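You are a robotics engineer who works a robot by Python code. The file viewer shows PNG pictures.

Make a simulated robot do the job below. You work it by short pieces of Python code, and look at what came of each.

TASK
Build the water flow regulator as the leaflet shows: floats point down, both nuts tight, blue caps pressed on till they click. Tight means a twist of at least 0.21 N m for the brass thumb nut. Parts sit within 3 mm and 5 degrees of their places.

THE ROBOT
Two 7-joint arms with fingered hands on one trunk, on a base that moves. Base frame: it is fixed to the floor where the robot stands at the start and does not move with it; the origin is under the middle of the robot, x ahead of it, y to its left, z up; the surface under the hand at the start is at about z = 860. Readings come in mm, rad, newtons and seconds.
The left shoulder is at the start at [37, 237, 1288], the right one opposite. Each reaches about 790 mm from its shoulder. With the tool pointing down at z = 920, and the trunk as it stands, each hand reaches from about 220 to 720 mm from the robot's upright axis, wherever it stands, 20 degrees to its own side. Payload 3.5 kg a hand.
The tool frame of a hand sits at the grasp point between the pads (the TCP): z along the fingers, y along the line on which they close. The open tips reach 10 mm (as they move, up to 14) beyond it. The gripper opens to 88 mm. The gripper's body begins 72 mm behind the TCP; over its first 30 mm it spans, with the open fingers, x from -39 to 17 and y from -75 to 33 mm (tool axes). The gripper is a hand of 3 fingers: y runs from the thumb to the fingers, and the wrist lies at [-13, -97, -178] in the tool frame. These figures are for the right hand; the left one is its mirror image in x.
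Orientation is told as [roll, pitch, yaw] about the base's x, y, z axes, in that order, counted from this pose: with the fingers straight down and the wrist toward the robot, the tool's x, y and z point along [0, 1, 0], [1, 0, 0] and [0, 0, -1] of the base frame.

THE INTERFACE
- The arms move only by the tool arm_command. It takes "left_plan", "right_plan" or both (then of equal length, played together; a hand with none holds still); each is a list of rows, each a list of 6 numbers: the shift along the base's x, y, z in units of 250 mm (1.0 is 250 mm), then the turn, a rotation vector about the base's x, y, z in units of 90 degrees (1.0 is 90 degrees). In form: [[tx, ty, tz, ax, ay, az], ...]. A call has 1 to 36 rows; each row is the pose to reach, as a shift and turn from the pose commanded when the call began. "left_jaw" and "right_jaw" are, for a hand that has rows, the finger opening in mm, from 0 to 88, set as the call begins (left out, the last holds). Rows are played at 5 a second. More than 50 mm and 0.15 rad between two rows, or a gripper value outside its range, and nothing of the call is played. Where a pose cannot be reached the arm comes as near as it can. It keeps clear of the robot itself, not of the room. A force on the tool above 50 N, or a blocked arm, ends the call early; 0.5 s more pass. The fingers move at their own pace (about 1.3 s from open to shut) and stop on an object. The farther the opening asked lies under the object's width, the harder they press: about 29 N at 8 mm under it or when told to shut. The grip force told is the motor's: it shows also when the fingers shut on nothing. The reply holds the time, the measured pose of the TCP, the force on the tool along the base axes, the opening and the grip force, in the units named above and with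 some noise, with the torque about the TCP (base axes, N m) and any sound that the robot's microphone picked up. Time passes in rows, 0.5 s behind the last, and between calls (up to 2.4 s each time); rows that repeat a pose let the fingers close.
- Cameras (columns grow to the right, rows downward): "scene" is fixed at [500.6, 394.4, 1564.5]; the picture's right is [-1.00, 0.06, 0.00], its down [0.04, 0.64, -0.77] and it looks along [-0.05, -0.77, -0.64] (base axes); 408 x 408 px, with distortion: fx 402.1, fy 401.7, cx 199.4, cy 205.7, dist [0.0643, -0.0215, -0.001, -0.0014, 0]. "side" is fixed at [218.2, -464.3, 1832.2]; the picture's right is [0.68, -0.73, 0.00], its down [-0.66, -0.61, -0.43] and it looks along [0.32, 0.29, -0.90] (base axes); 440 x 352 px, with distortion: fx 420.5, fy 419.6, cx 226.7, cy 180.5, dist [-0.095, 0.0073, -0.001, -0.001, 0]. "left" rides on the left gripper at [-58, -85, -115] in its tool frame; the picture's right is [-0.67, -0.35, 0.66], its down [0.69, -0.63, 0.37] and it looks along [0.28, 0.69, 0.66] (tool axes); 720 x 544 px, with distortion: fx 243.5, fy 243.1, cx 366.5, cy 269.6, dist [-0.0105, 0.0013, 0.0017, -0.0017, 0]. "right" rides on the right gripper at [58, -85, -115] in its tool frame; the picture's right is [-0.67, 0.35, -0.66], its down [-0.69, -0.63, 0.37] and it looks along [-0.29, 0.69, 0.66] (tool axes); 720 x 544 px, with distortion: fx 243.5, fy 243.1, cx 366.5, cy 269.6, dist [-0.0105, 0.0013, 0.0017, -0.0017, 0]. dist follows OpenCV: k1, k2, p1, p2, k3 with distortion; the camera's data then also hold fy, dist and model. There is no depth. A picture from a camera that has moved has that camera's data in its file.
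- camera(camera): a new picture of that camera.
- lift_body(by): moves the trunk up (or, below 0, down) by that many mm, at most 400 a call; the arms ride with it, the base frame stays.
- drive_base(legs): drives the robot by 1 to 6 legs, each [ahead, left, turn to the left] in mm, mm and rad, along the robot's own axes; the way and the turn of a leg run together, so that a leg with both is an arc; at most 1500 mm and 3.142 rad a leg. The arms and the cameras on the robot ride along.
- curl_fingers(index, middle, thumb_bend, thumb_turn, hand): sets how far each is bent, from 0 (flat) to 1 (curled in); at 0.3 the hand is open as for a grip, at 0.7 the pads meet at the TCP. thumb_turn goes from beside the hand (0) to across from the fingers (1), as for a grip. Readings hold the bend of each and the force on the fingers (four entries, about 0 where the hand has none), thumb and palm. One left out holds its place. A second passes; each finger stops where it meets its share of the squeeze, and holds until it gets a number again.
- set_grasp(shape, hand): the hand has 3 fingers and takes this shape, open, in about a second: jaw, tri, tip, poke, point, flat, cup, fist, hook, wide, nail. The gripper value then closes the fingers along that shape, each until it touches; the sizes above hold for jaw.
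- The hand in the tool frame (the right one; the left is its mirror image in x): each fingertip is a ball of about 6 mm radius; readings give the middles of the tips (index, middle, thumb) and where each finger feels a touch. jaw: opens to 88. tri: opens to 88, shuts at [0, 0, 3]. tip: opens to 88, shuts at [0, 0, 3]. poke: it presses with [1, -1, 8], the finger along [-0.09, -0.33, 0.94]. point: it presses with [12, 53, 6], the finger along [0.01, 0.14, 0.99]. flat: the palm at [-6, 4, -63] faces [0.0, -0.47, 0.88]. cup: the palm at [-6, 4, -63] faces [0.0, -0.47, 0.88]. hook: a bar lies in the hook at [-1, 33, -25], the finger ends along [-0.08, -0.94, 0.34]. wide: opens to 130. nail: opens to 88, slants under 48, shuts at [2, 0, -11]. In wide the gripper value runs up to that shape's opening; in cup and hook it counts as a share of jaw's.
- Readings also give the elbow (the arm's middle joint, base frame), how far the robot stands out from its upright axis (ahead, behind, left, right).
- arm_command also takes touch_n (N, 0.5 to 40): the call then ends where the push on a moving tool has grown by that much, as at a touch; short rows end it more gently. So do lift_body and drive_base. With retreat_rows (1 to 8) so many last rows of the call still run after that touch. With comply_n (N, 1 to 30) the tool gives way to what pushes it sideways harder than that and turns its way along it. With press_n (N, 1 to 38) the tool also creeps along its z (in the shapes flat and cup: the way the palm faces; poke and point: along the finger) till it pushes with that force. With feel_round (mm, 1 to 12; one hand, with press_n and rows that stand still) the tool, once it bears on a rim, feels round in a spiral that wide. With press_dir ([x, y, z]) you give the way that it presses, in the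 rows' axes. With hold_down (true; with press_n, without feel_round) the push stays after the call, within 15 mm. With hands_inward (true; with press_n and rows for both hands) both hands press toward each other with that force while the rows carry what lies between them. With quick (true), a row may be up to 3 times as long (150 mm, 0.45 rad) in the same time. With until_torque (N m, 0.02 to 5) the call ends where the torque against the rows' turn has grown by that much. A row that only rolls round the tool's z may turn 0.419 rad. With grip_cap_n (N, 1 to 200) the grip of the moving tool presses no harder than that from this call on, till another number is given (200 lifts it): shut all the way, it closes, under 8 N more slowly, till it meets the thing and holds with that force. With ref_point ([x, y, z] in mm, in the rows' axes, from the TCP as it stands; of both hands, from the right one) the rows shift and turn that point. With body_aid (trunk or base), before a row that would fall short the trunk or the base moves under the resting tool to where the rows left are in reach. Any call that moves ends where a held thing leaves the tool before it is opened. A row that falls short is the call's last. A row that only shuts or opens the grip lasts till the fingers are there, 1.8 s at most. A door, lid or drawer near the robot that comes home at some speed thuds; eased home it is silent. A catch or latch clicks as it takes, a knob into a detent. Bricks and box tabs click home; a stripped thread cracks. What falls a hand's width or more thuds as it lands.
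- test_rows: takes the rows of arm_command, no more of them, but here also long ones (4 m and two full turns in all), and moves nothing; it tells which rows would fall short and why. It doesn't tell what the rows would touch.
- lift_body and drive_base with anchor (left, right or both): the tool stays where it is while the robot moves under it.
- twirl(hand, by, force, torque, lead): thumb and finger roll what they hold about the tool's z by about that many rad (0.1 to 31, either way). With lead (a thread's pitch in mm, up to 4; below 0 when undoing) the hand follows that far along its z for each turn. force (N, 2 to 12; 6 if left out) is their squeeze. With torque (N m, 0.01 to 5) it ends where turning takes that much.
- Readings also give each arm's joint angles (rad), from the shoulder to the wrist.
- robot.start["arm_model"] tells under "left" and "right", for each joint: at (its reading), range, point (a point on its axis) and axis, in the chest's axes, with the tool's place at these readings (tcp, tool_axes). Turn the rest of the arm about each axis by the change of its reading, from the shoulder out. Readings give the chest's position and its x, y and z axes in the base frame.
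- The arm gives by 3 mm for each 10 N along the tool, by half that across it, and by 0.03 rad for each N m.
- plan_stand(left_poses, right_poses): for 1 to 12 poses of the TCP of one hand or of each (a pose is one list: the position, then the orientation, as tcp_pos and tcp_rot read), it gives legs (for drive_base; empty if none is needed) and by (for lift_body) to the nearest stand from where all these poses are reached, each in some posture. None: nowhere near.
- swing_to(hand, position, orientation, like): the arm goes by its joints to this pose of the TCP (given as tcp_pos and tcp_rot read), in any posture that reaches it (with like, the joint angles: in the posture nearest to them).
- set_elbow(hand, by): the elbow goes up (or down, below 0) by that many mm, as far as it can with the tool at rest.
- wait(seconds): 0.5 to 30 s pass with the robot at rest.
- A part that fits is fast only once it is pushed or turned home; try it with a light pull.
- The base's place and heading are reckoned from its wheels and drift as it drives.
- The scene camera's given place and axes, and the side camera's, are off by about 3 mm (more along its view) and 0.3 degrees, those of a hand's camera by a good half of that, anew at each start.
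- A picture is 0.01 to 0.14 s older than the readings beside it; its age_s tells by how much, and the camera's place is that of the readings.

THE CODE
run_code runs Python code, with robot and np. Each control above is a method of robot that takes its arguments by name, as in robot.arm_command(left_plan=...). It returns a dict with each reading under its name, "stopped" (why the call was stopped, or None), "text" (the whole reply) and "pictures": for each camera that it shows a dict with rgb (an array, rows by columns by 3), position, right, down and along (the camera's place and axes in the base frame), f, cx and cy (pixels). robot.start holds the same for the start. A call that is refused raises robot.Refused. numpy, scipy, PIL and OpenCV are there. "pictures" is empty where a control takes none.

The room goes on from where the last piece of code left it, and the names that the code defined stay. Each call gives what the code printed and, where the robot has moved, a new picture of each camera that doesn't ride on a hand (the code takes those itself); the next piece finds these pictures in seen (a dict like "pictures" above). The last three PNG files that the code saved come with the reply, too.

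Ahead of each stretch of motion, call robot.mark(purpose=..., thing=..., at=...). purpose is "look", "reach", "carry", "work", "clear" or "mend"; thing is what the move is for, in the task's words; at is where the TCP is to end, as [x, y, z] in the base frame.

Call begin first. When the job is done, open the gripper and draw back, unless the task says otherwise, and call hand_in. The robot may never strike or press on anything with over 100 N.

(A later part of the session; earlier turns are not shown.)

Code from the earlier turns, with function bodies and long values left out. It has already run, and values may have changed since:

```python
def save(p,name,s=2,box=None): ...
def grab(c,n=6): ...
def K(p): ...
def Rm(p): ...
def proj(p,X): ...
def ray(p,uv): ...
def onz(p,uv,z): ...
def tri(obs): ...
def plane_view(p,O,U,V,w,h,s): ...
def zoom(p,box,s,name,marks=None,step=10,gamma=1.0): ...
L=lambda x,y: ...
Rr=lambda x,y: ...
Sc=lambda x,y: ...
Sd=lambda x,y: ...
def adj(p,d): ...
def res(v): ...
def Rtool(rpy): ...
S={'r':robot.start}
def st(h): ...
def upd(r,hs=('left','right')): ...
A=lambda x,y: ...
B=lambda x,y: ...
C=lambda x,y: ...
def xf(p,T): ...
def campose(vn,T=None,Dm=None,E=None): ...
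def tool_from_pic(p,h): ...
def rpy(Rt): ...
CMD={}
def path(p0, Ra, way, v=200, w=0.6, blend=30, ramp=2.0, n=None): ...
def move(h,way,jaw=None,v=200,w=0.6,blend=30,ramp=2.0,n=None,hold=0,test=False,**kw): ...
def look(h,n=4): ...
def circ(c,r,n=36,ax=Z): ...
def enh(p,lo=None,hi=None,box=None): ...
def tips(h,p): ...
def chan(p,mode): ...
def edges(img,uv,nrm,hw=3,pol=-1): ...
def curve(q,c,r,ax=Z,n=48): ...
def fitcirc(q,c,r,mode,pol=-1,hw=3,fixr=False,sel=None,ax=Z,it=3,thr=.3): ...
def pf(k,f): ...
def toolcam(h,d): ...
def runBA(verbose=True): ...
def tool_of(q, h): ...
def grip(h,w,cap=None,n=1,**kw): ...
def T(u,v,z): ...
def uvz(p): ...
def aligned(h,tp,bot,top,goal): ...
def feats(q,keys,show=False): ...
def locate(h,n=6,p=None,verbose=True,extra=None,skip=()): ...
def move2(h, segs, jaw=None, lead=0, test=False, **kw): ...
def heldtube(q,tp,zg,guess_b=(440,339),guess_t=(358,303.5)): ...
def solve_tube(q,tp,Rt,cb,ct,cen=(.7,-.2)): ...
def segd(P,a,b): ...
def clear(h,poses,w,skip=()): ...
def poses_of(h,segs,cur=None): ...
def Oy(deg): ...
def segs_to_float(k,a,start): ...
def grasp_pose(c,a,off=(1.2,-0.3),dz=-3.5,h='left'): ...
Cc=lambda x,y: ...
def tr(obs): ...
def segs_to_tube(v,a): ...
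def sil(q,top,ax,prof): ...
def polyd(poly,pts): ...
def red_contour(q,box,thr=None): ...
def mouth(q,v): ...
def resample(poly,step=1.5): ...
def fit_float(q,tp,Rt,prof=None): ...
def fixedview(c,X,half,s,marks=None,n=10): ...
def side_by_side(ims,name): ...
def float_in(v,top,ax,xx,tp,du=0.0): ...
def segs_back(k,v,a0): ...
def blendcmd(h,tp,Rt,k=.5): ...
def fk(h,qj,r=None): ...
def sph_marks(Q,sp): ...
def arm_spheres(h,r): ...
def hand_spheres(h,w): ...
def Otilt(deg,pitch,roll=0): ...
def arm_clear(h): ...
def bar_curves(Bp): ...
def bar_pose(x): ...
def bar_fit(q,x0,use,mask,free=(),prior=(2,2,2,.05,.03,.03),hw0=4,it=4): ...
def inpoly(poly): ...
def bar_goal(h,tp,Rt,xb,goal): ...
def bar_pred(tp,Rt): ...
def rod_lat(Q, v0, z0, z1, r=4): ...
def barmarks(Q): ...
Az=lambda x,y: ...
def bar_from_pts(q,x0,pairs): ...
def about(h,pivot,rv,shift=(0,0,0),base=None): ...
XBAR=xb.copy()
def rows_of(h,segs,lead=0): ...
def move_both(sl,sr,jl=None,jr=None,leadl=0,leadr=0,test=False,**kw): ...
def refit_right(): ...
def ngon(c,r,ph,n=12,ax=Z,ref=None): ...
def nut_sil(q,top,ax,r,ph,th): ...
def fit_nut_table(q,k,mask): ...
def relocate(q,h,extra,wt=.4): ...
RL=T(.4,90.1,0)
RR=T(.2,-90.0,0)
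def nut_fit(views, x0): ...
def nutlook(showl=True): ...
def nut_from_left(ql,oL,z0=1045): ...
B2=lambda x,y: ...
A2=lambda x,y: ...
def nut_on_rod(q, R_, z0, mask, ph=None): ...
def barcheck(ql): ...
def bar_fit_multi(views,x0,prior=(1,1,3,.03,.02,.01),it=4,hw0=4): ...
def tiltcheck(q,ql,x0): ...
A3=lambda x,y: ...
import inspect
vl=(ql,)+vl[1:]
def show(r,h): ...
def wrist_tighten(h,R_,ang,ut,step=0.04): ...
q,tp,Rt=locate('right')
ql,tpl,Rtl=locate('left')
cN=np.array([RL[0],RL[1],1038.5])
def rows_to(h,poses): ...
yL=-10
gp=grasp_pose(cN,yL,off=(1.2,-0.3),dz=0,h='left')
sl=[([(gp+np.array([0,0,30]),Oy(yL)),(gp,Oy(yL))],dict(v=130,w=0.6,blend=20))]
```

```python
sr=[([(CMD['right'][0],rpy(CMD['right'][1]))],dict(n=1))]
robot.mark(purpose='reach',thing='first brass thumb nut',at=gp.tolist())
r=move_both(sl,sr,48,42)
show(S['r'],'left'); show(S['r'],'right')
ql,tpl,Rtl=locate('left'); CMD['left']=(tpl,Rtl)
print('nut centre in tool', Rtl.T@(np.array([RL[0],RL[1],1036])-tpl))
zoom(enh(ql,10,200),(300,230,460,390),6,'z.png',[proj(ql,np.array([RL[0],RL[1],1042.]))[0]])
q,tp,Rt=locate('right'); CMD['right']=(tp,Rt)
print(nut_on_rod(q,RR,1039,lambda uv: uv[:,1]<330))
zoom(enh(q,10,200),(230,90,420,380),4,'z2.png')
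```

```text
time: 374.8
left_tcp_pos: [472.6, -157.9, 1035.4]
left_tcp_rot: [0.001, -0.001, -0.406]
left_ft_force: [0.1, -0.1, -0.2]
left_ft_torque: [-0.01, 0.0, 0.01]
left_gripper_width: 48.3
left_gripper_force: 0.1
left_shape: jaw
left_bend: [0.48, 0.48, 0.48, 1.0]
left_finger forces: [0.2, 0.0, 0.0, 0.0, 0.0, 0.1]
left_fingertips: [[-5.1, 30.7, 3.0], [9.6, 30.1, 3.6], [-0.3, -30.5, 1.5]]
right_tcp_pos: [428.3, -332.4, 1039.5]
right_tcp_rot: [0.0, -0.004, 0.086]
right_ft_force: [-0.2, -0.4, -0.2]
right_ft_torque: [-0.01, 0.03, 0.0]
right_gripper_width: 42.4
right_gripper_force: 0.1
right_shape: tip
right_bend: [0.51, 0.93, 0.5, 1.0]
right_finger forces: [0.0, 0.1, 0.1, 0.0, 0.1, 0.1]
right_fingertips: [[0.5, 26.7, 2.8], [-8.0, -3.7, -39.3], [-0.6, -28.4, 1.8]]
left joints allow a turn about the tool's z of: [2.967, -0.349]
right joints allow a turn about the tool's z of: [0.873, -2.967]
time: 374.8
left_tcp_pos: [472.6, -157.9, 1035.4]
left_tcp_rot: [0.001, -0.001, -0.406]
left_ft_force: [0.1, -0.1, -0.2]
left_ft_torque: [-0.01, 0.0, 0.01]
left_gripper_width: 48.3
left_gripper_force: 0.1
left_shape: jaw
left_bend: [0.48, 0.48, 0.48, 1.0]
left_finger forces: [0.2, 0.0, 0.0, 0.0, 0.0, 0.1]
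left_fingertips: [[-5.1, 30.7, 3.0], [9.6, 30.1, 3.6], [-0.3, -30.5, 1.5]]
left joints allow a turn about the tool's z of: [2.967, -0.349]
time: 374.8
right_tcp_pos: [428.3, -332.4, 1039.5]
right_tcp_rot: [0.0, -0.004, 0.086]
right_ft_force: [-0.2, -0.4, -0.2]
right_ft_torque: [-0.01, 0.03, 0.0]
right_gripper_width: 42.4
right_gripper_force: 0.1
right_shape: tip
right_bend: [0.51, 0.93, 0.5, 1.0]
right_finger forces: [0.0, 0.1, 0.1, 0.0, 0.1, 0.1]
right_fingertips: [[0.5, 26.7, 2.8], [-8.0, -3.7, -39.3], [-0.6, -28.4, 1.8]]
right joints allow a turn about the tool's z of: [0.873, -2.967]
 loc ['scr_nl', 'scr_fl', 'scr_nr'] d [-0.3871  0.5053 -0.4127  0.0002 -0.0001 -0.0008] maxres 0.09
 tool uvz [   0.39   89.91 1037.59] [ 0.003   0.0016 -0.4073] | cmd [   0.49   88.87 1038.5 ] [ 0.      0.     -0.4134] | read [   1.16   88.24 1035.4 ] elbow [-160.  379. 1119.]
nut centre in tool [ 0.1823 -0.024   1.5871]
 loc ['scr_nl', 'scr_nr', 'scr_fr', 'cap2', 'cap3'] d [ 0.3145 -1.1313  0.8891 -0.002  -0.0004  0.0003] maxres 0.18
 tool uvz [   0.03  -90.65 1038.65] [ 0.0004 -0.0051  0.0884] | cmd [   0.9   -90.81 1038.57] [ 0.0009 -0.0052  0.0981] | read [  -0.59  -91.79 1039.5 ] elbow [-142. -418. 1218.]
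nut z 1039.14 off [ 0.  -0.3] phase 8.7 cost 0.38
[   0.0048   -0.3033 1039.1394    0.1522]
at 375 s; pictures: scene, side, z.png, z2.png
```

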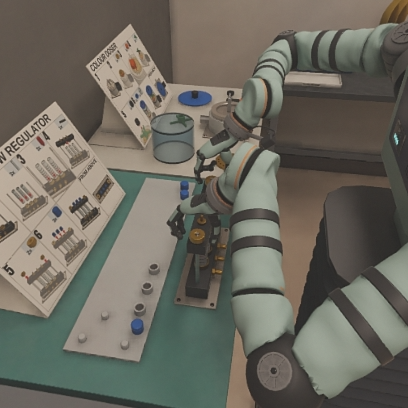

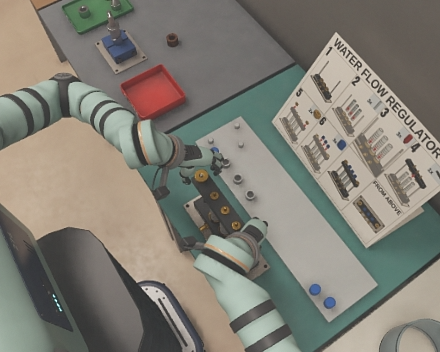

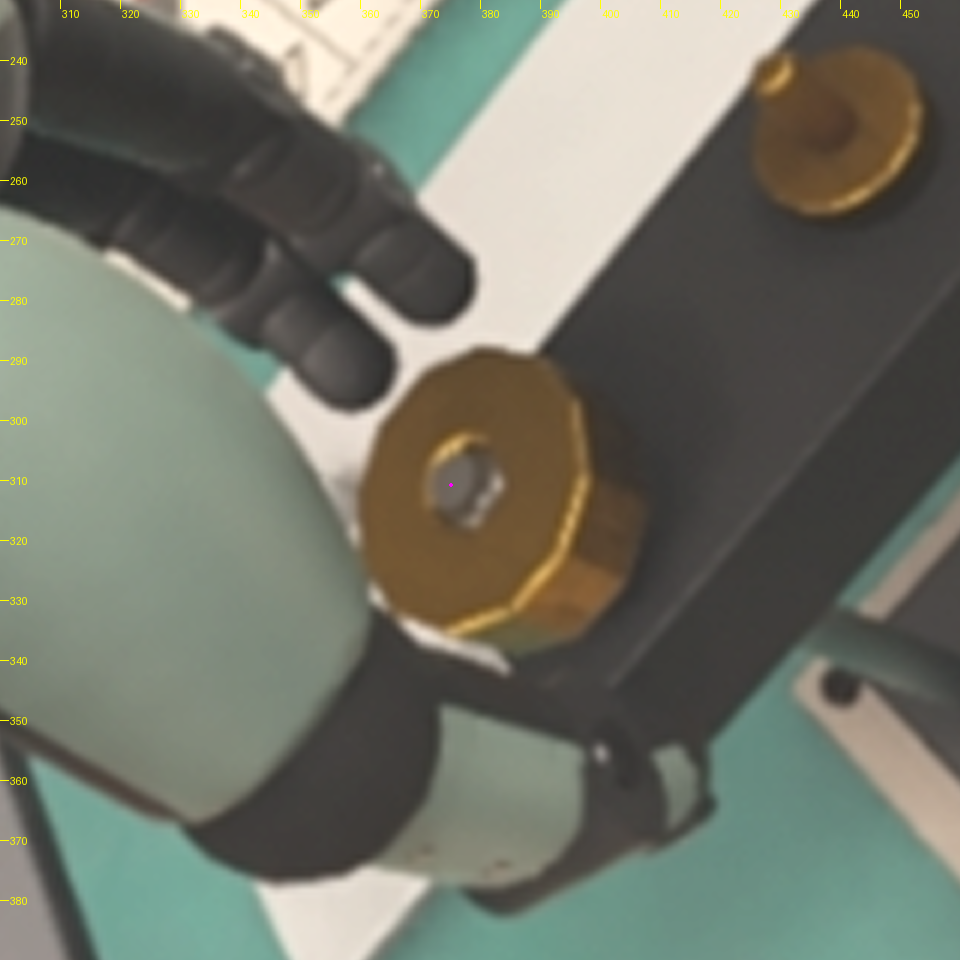

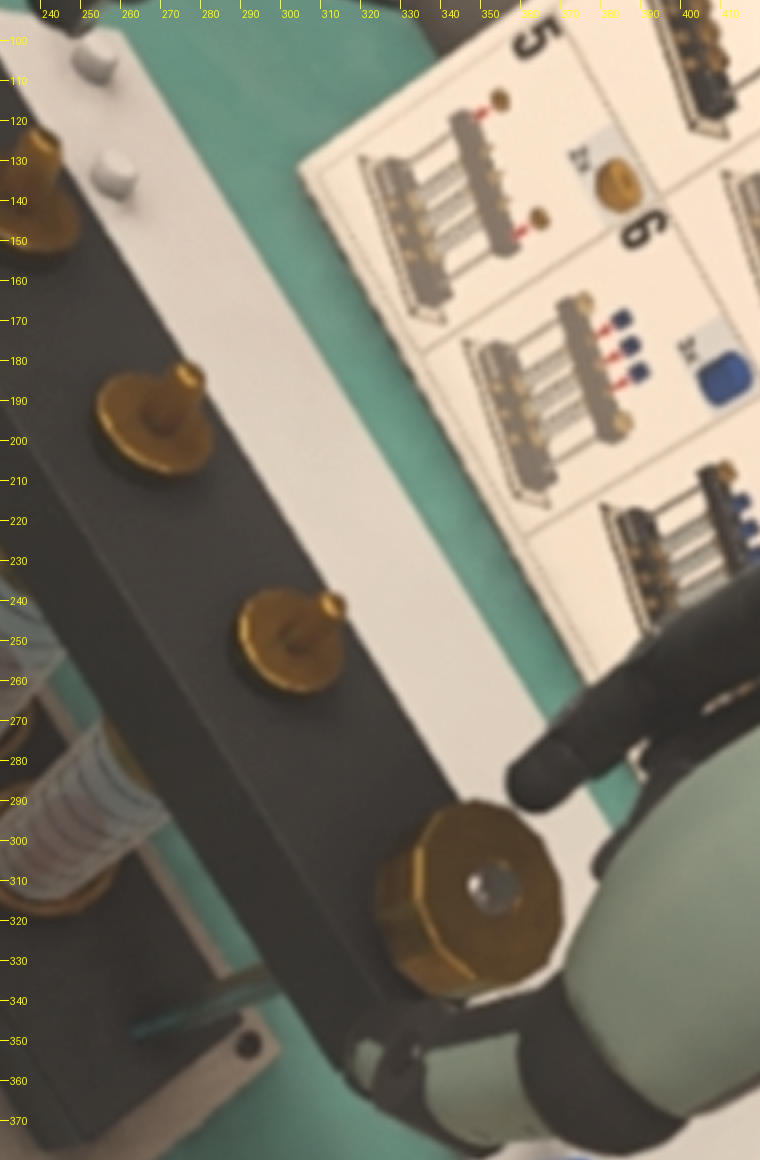

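```python
d=Rtl@np.array([-1.0,0.2,0]); d[2]=0.6
r=robot.arm_command(left_plan=[[*(d/250),0,0,0]]*4,left_jaw=10,grip_cap_n=200)
S['r']=r
show(r,'left')
ql,tpl,Rtl=locate('left'); CMD['left']=(tpl,Rtl)
print('nut centre in tool', Rtl.T@(np.array([RL[0],RL[1],1036])-tpl))
qla=ql
zoom(enh(ql,10,200),(330,265,420,355),10,'z.png',[proj(ql,np.array([RL[0],RL[1],1042.]))[0]])
```

```text
time: 376.1
left_tcp_pos: [471.0, -159.6, 1036.4]
left_tcp_rot: [-0.001, -0.001, -0.408]
left_ft_force: [-1.5, -5.6, -0.2]
left_mean force: [-0.29, -0.7, 0.27]
left_ft_torque: [-0.03, 0.0, -0.04]
left_gripper_width: 19.0
left_gripper_force: 29.1
left_shape: jaw
left_bend: [0.63, 0.62, 0.58, 1.0]
left_finger forces: [22.2, 11.1, 0.0, 0.1, 25.9, 0.0]
left_fingertips: [[-2.8, 15.1, 3.3], [9.0, 13.9, 2.8], [-0.8, -17.4, 2.4]]
left_touch: [[-2.2, 12.2, 3.3], [7.8, 10.4, 3.7], [0.3, -14.7, 1.9]]
left joints allow a turn about the tool's z of: [2.967, -0.349]
 loc ['scr_nl', 'scr_nr'] d [-0.3804  1.0064  0.1736  0.0006  0.0005 -0.0009] maxres 0.05
 tool uvz [   0.24   87.51 1037.65] [ 0.0014  0.0011 -0.4086] | cmd [   0.39   89.91 1037.59] [ 0.003   0.0016 -0.4073] | read [   0.01   86.2  1036.4 ] elbow [-160.  375. 1118.]
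nut centre in tool [ 2.5763 -0.2817  1.658 ]
at 376 s; pictures: scene, side, z.png
```

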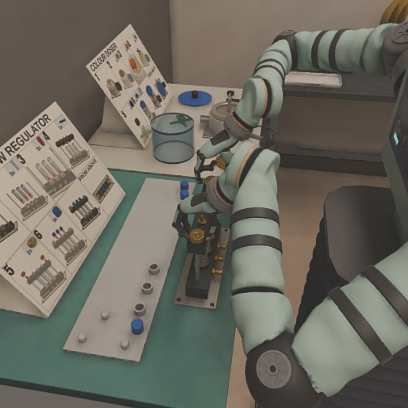

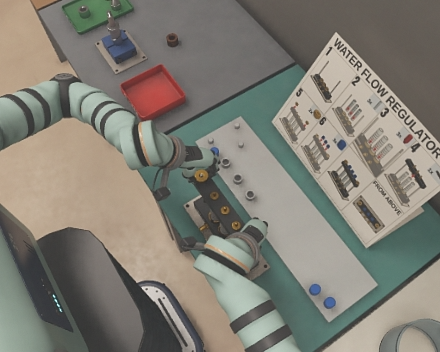

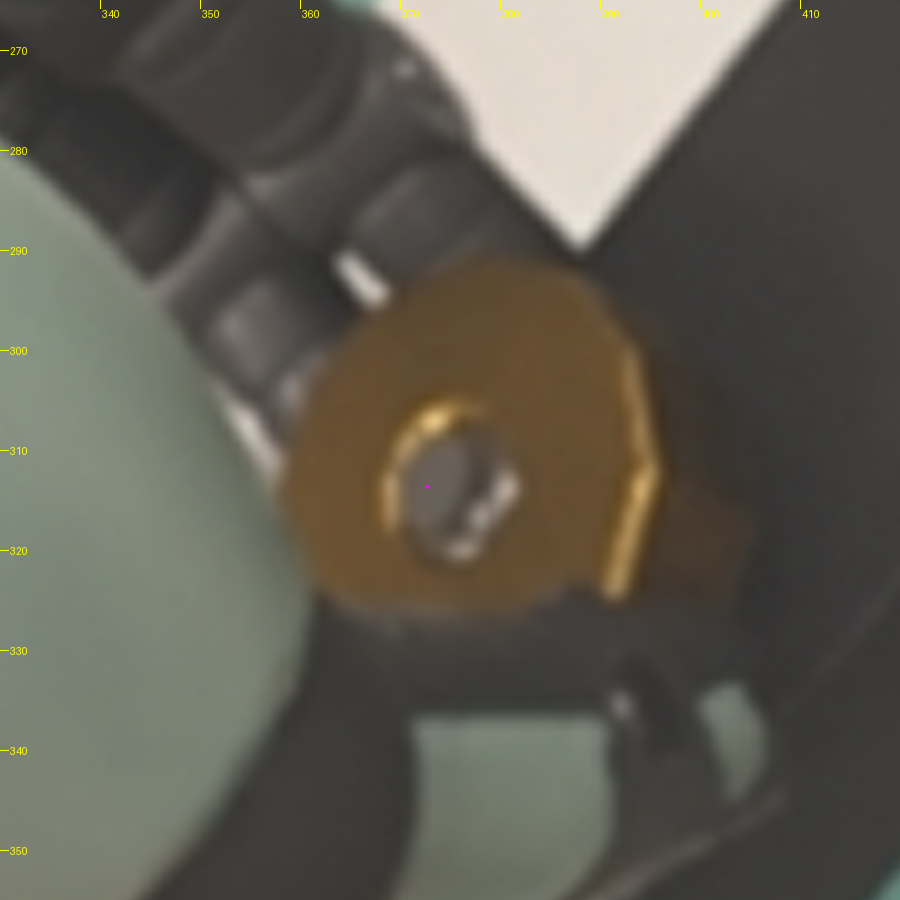

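```python
robot.mark(purpose='work',thing='first brass thumb nut',at=CMD['left'][0].tolist())
r=wrist_tighten('left',RL,1.9,0.29,step=0.06)
ql,tpl,Rtl=locate('left'); CMD['left']=(tpl,Rtl)
print('nut centre in tool', Rtl.T@(np.array([RL[0],RL[1],1036])-tpl))
zoom(enh(ql,10,200),(330,265,420,355),10,'z.png',[proj(ql,np.array([RL[0],RL[1],1042.]))[0]])
print(arm_clear('left'))
```

```text
time: 385.0
left_tcp_pos: [465.7, -155.1, 1036.9]
left_tcp_rot: [0.001, -0.005, -2.307]
left_ft_force: [-15.8, 2.5, -0.7]
left_ft_torque: [-0.04, 0.08, 0.14]
left_gripper_width: 16.0
left_gripper_force: 23.6
left_shape: jaw
left_bend: [0.67, 0.6, 0.61, 1.0]
left_finger forces: [8.6, 13.7, 0.0, 0.0, 21.9, 0.0]
left_fingertips: [[-7.1, 11.2, 3.1], [9.4, 16.5, 3.9], [0.1, -13.9, 1.9]]
left_touch: [[-4.5, 9.9, 3.1], [9.5, 12.5, 3.7], [0.0, -13.7, 1.5]]
left joints allow a turn about the tool's z of: [1.222, -2.443]
 loc ['scr_nl', 'scr_fl'] d [-0.115   1.4803 -0.4202  0.001  -0.0002 -0.0007] maxres 0.11
 tool uvz [  -5.47   93.28 1038.33] [ 0.     -0.0014 -2.3075] | cmd [   0.24   87.51 1037.65] [ 0.0014  0.0011 -0.4086] | read [  -6.21   89.32 1036.9 ] elbow [-136.  378. 1153.]
nut centre in tool [ 6.677  -0.0102  2.3319]
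{'rodL': 149.2, 'rodR': 267.7, 'tube-40': 249.0, 'tube0': 223.3, 'tube40': 201.1, 'bar': 155.5, 'stem-40': 228.3, 'stem0': 199.5, 'stem40': 174.2, 'nutL': 141.7}
at 385 s; pictures: scene, side, z.png
```

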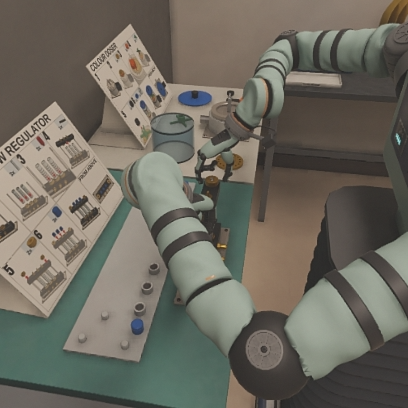

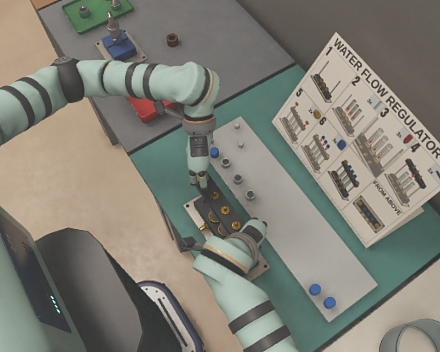

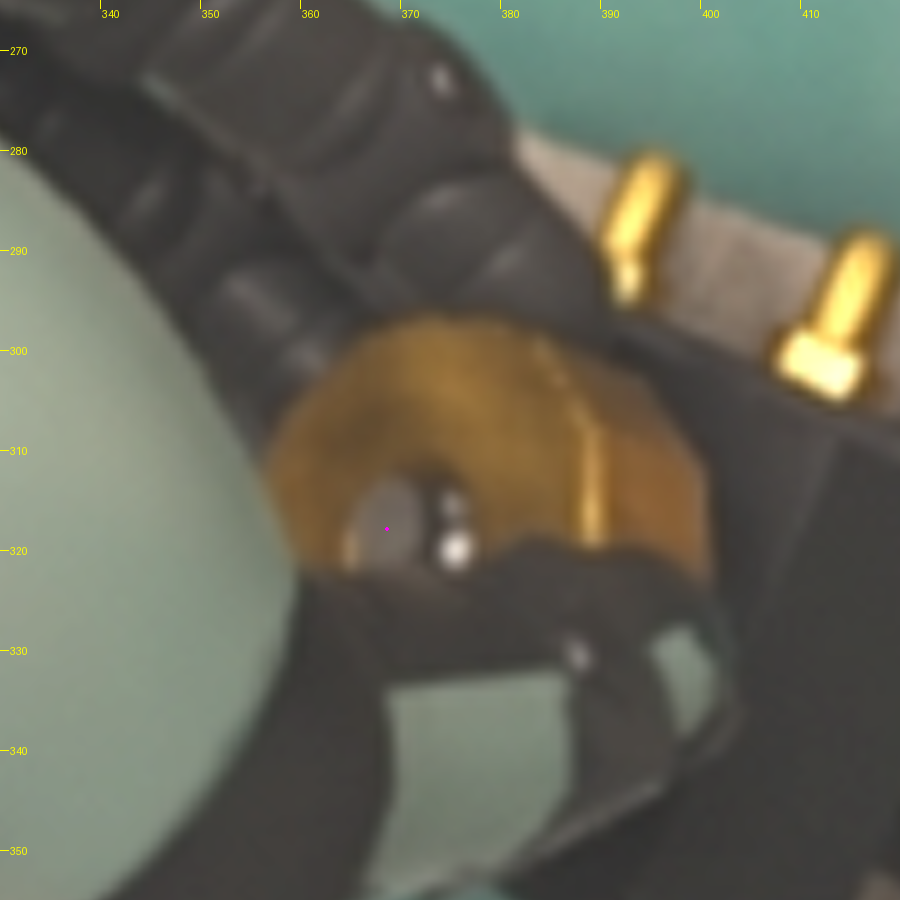

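```python
F=np.array(r['left_ft_force']); 
CMD['left']=(tpl-np.array([F[0],F[1],0])*0.15,Rtl)
yL=-55
gp=grasp_pose(cN+np.array([0,0,-0.3]),yL,off=(0.6,-0.3),dz=0,h='left')
robot.mark(purpose='work',thing='first brass thumb nut',at=gp.tolist())
r=move2('left',[([(gp,Oy(yL))],dict(v=100,w=0.7))],jaw=44,lead=2)
show(S['r'],'left')
ql,tpl,Rtl=locate('left'); CMD['left']=(tpl,Rtl)
print('nut centre in tool', Rtl.T@(np.array([RL[0],RL[1],1036])-tpl))
print(nut_on_rod(ql,RL,1039,lambda uv: uv[:,1]<330))
zoom(enh(ql,10,200),(300,150,480,390),4,'z.png',[proj(ql,np.array([RL[0],RL[1],1042.]))[0]])
```

```text
time: 389.1
left_tcp_pos: [473.2, -159.8, 1036.9]
left_tcp_rot: [-0.004, 0.005, -1.2]
left_ft_force: [-0.9, -0.5, -0.2]
left_ft_torque: [-0.01, -0.02, 0.0]
left_gripper_width: 44.1
left_gripper_force: 0.1
left_shape: jaw
left_bend: [0.51, 0.5, 0.5, 1.0]
left_finger forces: [0.0, 0.0, 0.0, 0.0, 0.0, 0.0]
left_fingertips: [[-4.9, 28.4, 3.1], [8.4, 28.4, 3.0], [-0.5, -28.7, 2.2]]
left joints allow a turn about the tool's z of: [2.269, -1.396]
time: 389.1
left_tcp_pos: [473.2, -159.8, 1036.9]
left_tcp_rot: [-0.004, 0.005, -1.2]
left_ft_force: [-0.9, -0.5, -0.2]
left_ft_torque: [-0.01, -0.02, 0.0]
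left_gripper_width: 44.1
left_gripper_force: 0.1
left_shape: jaw
left_bend: [0.51, 0.5, 0.5, 1.0]
left_finger forces: [0.0, 0.0, 0.0, 0.0, 0.0, 0.0]
left_fingertips: [[-4.9, 28.4, 3.1], [8.4, 28.4, 3.0], [-0.5, -28.7, 2.2]]
left joints allow a turn about the tool's z of: [2.269, -1.396]
 loc ['scr_nl', 'scr_fl', 'scr_nr', 'cap1'] d [-1.146  -0.571   0.7887 -0.002   0.0005 -0.0037] maxres 0.40
 tool uvz [   1.62   88.74 1038.25] [-0.002   0.0042 -1.2023] | cmd [   0.08   89.51 1038.2 ] [ 0.      0.     -1.1988] | read [   2.19   86.53 1036.9 ] elbow [-172.  419. 1137.]
nut centre in tool [-0.2163 -1.8059  2.2623]
nut z 1040.02 off [-0.52 -0.05] phase 15.7 cost 0.22
[  -0.5207   -0.054  1040.0249   -0.249 ]
at 389 s; pictures: scene, side, z.png
```

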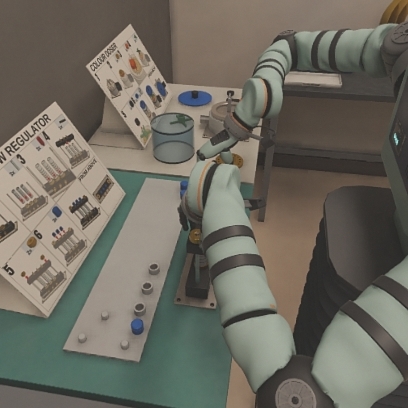

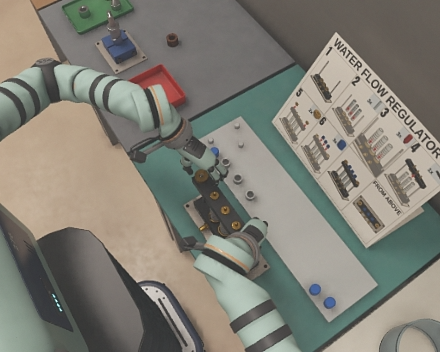

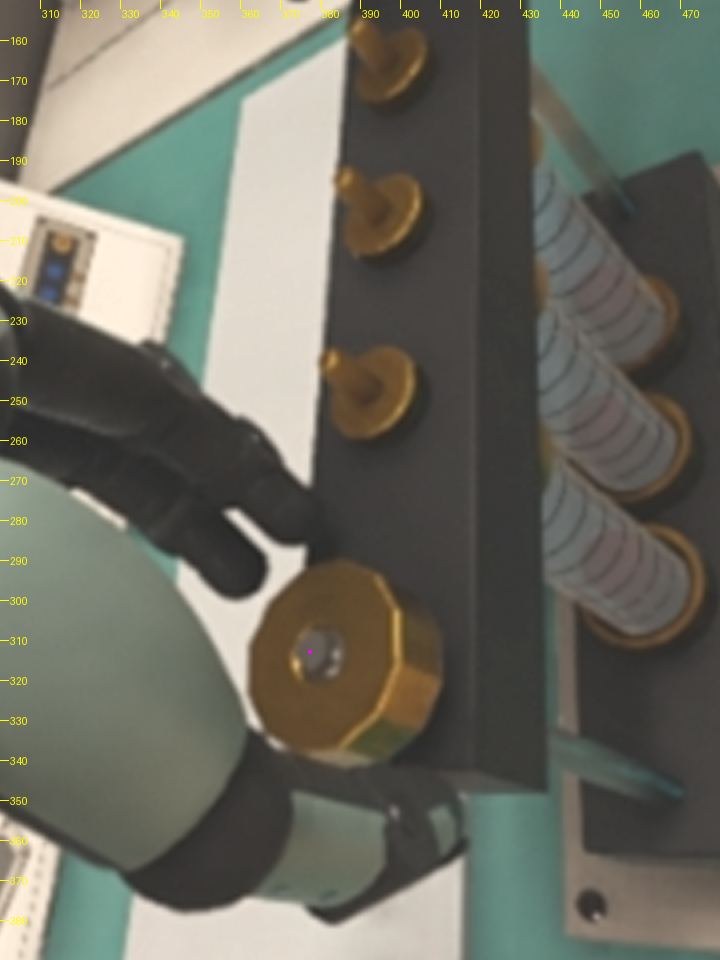

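```python
d=Rtl@np.array([0,-1.2,0]); d[2]=0
r=robot.arm_command(left_plan=[[*(d/250),0,0,0]]*3,left_jaw=10,grip_cap_n=200)
S['r']=r
show(r,'left')
ql,tpl,Rtl=locate('left'); CMD['left']=(tpl,Rtl)
print('nut centre in tool', Rtl.T@(np.array([RL[0],RL[1],1036])-tpl))
qla=ql
zoom(enh(ql,10,200),(330,265,420,355),10,'z.png',[proj(ql,np.array([RL[0],RL[1],1042.]))[0]])
```

```text
time: 390.2
left_tcp_pos: [474.1, -155.9, 1035.9]
left_tcp_rot: [-0.003, 0.006, -1.203]
left_ft_force: [-3.0, 1.8, -0.6]
left_mean force: [-0.9, 1.48, 0.29]
left_ft_torque: [0.01, -0.01, -0.09]
left_gripper_width: 24.9
left_gripper_force: 28.6
left_shape: jaw
left_bend: [0.61, 0.63, 0.59, 1.0]
left_finger forces: [14.3, 3.7, 0.0, 0.0, 19.2, 0.0]
left_fingertips: [[-4.2, 17.7, 1.9], [9.1, 14.6, 1.3], [0.5, -18.0, 2.2]]
left_touch: [[-3.4, 14.2, 2.6], [8.0, 10.4, 2.2], [0.6, -13.4, 1.8]]
left joints allow a turn about the tool's z of: [2.269, -1.396]
 loc ['scr_nl', 'scr_fl', 'scr_nr', 'cap1'] d [-0.4437  0.691  -0.5838  0.0004  0.     -0.001 ] maxres 0.30
 tool uvz [   0.7    91.03 1038.13] [-0.0025  0.0065 -1.2038] | cmd [   1.62   88.74 1038.25] [-0.002   0.0042 -1.2023] | read [   2.14   90.53 1035.9 ] elbow [-174.  419. 1138.]
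nut centre in tool [-0.7688  0.6057  2.1283]
at 390 s; pictures: scene, side, z.png
```

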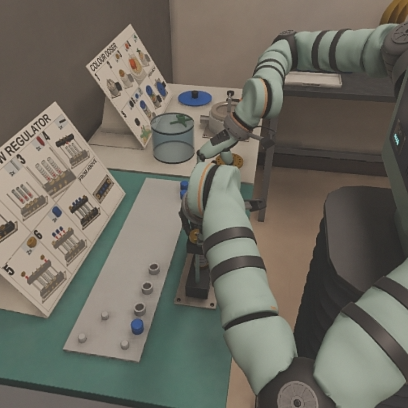

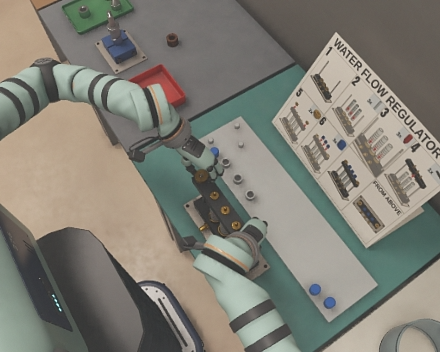

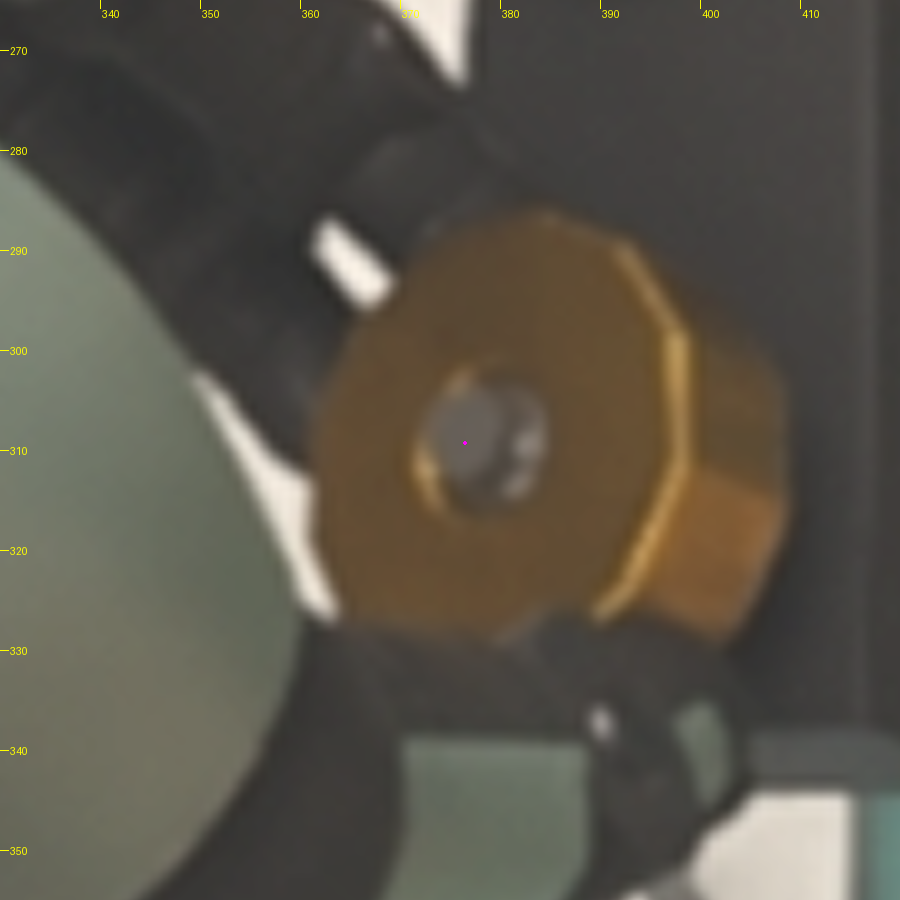

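```python
r=wrist_tighten('left',RL,1.2,0.32,step=0.04)
ql,tpl,Rtl=locate('left'); CMD['left']=(tpl,Rtl)
print('nut centre in tool', Rtl.T@(np.array([RL[0],RL[1],1036])-tpl))
F=np.array(r['left_ft_force']); print('torque about rod', r['left_ft_torque'][2]+np.cross((tpl-RL)[:3]*[1,1,0],F)[2]/1000)
zoom(enh(ql,10,200),(330,265,420,355),10,'z.png',[proj(ql,np.array([RL[0],RL[1],1042.]))[0]])
```

```text
time: 395.2
left_tcp_pos: [474.8, -158.1, 1036.3]
left_tcp_rot: [-0.003, -0.001, -1.864]
left_ft_force: [2.9, 0.3, 0.3]
left_ft_torque: [-0.07, -0.03, 0.28]
left_gripper_width: 18.5
left_gripper_force: 29.2
left_shape: jaw
left_bend: [0.61, 0.66, 0.6, 1.0]
left_finger forces: [19.7, 7.0, 0.1, 0.0, 25.4, 0.0]
left_fingertips: [[-4.2, 17.7, 1.9], [9.3, 11.7, 2.6], [1.2, -16.1, 1.9]]
left_touch: [[-4.1, 14.2, 2.5], [7.5, 9.4, 2.0], [2.1, -13.2, 2.4]]
left joints allow a turn about the tool's z of: [1.571, -2.094]
stopped in row 18 (left hand): the torque grew by the amount asked; the commanded pose is now the measured one
 loc ['scr_nl', 'scr_fl'] d [ 0.5695  2.2635 -1.039   0.0016 -0.0009 -0.0002] maxres 0.12
 tool uvz [   3.94   91.27 1037.8 ] [-0.0031 -0.0013 -1.8647] | cmd [   0.7    91.03 1038.13] [-0.0025  0.0065 -1.2038] | read [   3.34   88.56 1036.3 ] elbow [-154.  399. 1147.]
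nut centre in tool [-3.4656  1.3613  1.8172]
torque about rod 0.28024660341389884
at 395 s; pictures: scene, side, z.png
```

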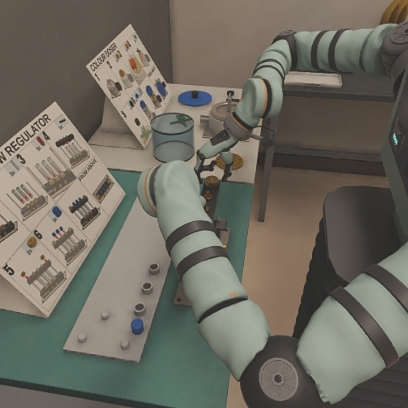

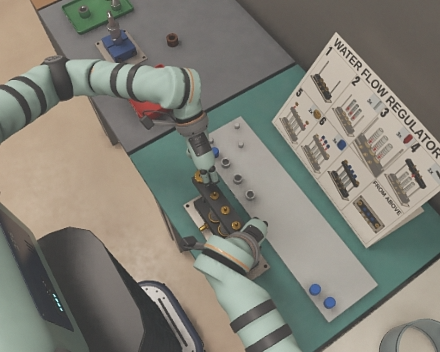

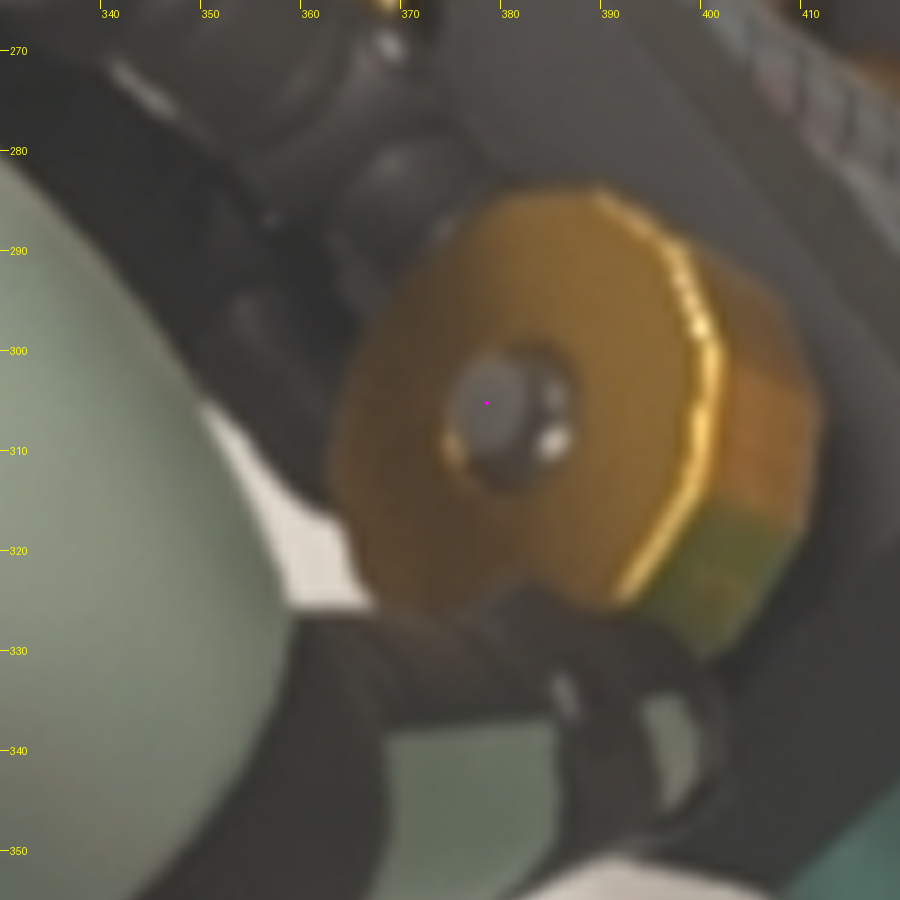

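```python
tq=[];tr=[]
for i in range(12):
    c=robot.camera(camera='left')
    if 'left_ft_torque' in c:
        tq.append(c['left_ft_torque']+c['left_ft_force']); tr.append(c['right_ft_torque'])
print(c.keys() if not tq else (np.mean(tq,0),np.std(tq,0),np.mean(tr,0),c['time']))
```

```text
dict_keys(['stopped', 'text', 'taken', 'pictures'])
at 395 s; pictures: none, as the robot has not moved
```

```python
r=wrist_tighten('left',RL,0.2,0.12,step=0.04)
ql,tpl,Rtl=locate('left'); CMD['left']=(tpl,Rtl)
print('nut centre in tool', Rtl.T@(np.array([RL[0],RL[1],1036])-tpl))
F=np.array(r['left_ft_force']); print('torque about rod', r['left_ft_torque'][2]+np.cross((tpl-RL)[:3]*[1,1,0],F)[2]/1000)
zoom(enh(ql,10,200),(330,265,420,355),10,'z.png',[proj(ql,np.array([RL[0],RL[1],1042.]))[0]])
q,tp,Rt=locate('right'); CMD['right']=(tp,Rt)
print(nut_on_rod(q,RR,1039,lambda uv: uv[:,1]<330))
zoom(enh(q,10,200),(130,20,420,380),3,'z2.png')
```

```text
time: 396.5
left_tcp_pos: [475.7, -158.9, 1036.7]
left_tcp_rot: [-0.007, 0.003, -2.065]
left_ft_force: [4.8, -0.4, 0.4]
left_ft_torque: [0.01, 0.03, 0.36]
left_gripper_width: 18.2
left_gripper_force: 29.3
left_shape: jaw
left_bend: [0.6, 0.67, 0.6, 1.0]
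left_finger forces: [20.3, 7.1, 0.1, 0.0, 26.2, 0.1]
left_fingertips: [[-4.2, 17.7, 1.9], [10.0, 10.6, 2.0], [0.9, -17.3, 2.0]]
left_touch: [[-4.6, 14.0, 4.3], [6.3, 9.0, 3.5], [0.3, -13.3, 2.0]]
left joints allow a turn about the tool's z of: [1.396, -2.269]
 loc ['scr_nl', 'scr_fl', 'scr_nr'] d [ 0.2971  2.1043 -2.6924  0.0012 -0.0007 -0.0005] maxres 0.13
 tool uvz [   4.63   90.21 1037.37] [-0.0047  0.0033 -2.0669] | cmd [   3.94   91.27 1037.8 ] [-0.0031 -0.0013 -1.8647] | read [   4.41   88.   1036.7 ] elbow [-143.  387. 1154.]
nut centre in tool [-4.0574  1.1902  1.3814]
torque about rod 0.3626247975050827
 loc ['scr_nl', 'scr_nr', 'scr_fr', 'cap2', 'cap3'] d [ 0.1392 -0.7775  1.4188 -0.0021 -0.0004  0.0012] maxres 0.13
 tool uvz [   1.18  -91.06 1038.32] [ 0.002  -0.0035  0.0887] | cmd [   0.03  -90.65 1038.65] [ 0.0004 -0.0051  0.0884] | read [   0.2   -92.52 1037.9 ] elbow [-137. -421. 1218.]
nut z 1039.37 off [-0.02 -0.53] phase 9.3 cost 0.34
[  -0.0192   -0.5331 1039.3698    0.1621]
at 397 s; pictures: scene, side, z.png, z2.png
```

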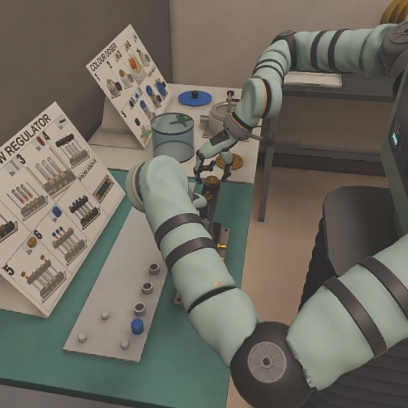

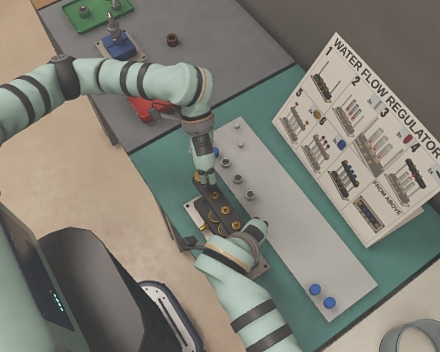

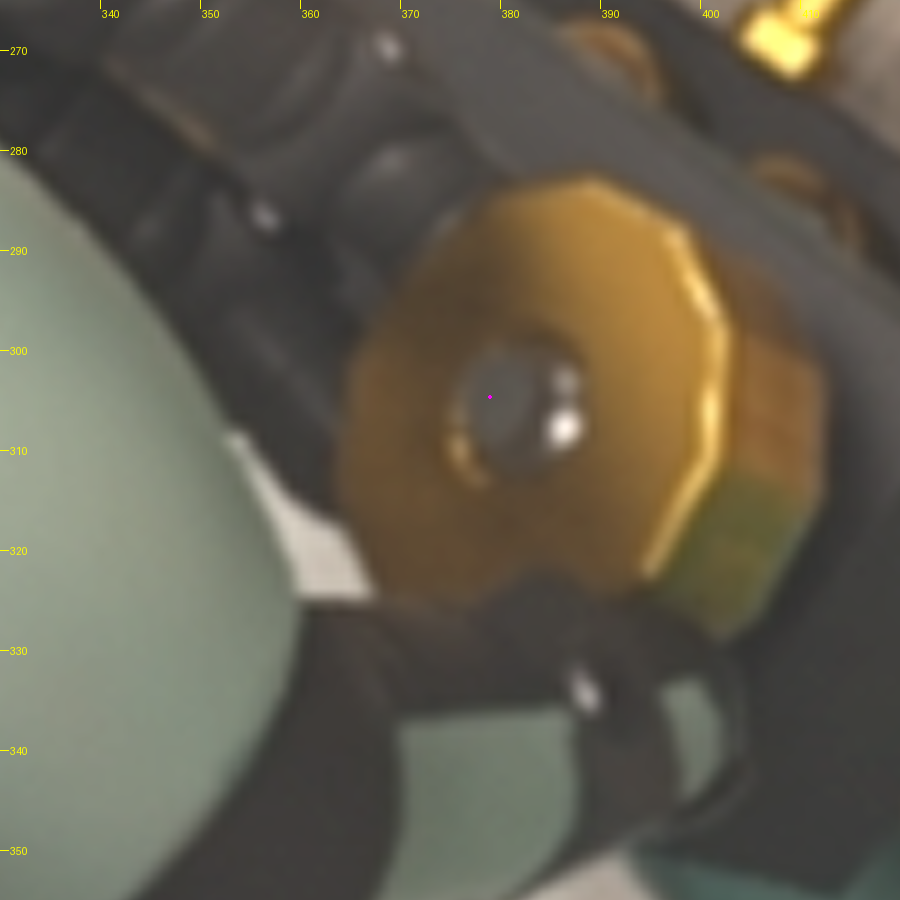

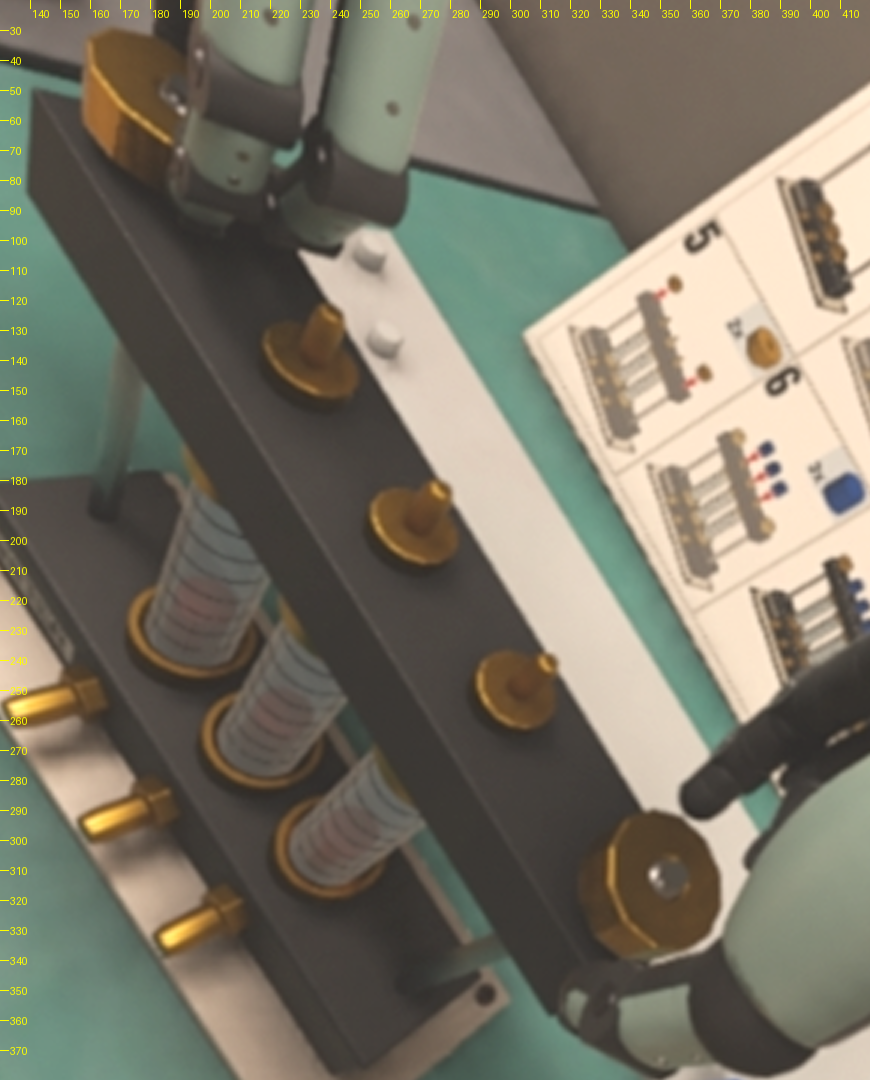

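```python
o=Rt.T@(np.array([RR[0],RR[1],1035.5])-tp); print(o)
d=Rt@np.array([o[0]-0.5,o[1]+0.4,0])*0.7; d[2]=0
dl=(np.array([RL[0],RL[1],0])-tpl)*0.6; dl[2]=0
robot.mark(purpose='work',thing='second brass thumb nut',at=(tp+d).tolist())
r=robot.arm_command(right_plan=[[*(d/250),0,0,0]]*4,right_jaw=10,left_plan=[[0]*6]+[[*(dl/250),0,0,0]]*3,left_jaw=46)
S['r']=r
show(r,'right')
q,tp,Rt=locate('right'); CMD['right']=(tp,Rt)
print(nut_on_rod(q,RR,1039,lambda uv: uv[:,1]<324))
print(Rt.T@(np.array([RR[0],RR[1],1035.5])-tp))
zoom(enh(q,20,150),(310,265,400,355),8,'z1.png')
r=wrist_tighten('right',RR,0.45,0.26,step=0.03)
q,tp,Rt=locate('right'); CMD['right']=(tp,Rt)
print(nut_on_rod(q,RR,1039,lambda uv: uv[:,1]<324))
zoom(enh(q,20,150),(310,265,400,355),8,'z2.png')
```

```text
[ 1.3129 -0.5989  2.8253]
time: 398.8
right_tcp_pos: [428.4, -331.4, 1045.8]
right_tcp_rot: [0.001, -0.012, 0.085]
right_ft_force: [-0.1, -1.4, 0.1]
right_mean force: [10.37, -1.38, 16.43]
right_ft_torque: [0.0, -0.03, 0.0]
right_gripper_width: 11.4
right_gripper_force: 19.4
right_shape: tip
right_bend: [0.77, 1.0, 0.83, 1.0]
right_finger forces: [0.1, 0.0, 0.0, 0.1, 0.0, 0.1]
right_fingertips: [[3.8, -9.3, -5.2], [-7.1, -2.1, -49.2], [-3.4, 4.2, -4.4]]
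right joints allow a turn about the tool's z of: [0.873, -2.793]
stopped in row 4 (right hand): the held thing left the tool; the commanded pose is now the measured one
 loc ['scr_nl', 'scr_nr', 'scr_fr', 'cap2', 'cap3'] d [ 0.8738 -1.5269  0.9534 -0.0019 -0.0014  0.0005] maxres 0.15
 tool uvz [   1.33  -90.51 1045.62] [ 0.0013 -0.0126  0.0876] | cmd [   1.18  -91.06 1038.32] [ 0.002  -0.0035  0.0887] | read [  -0.73  -90.8  1045.8 ] elbow [-136. -423. 1223.]
nut z 1038.49 off [-0.01 -0.29] phase 8.8 cost 0.32
[  -0.0059   -0.289  1038.4903    0.1529]
[ 0.8292 -1.0302 10.1126]
time: 402.3
right_tcp_pos: [431.1, -333.6, 1047.8]
right_tcp_rot: [-0.004, -0.011, -0.363]
right_ft_force: [-4.5, -4.8, 8.6]
right_ft_torque: [-0.06, 0.09, -0.08]
right_gripper_width: 9.7
right_gripper_force: 0.0
right_shape: tip
right_bend: [0.64, 0.93, 0.65, 1.0]
right_finger forces: [0.0, 0.0, 0.1, 0.0, 0.0, 0.0]
right_fingertips: [[0.2, 11.7, 3.7], [-7.0, -3.3, -39.2], [0.3, -12.7, 2.2]]
right joints allow a turn about the tool's z of: [0.349, -3.316]
 loc ['scr_nr'] d [-0.571  -0.6075  0.0377 -0.0006  0.0005 -0.0005] maxres 0.07
 tool uvz [   1.67  -91.49 1047.78] [-0.004  -0.0108 -0.3602] | cmd [   1.33  -90.51 1045.62] [ 0.0013 -0.0126  0.0876] | read [   2.41  -92.3  1047.8 ] elbow [-110. -377. 1232.]
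nut z 1038.48 off [-0.13 -0.73] phase 20.0 cost 0.55
[  -0.1321   -0.7268 1038.4798    0.3487]
at 402 s; pictures: scene, side, z1.png, z2.png
```

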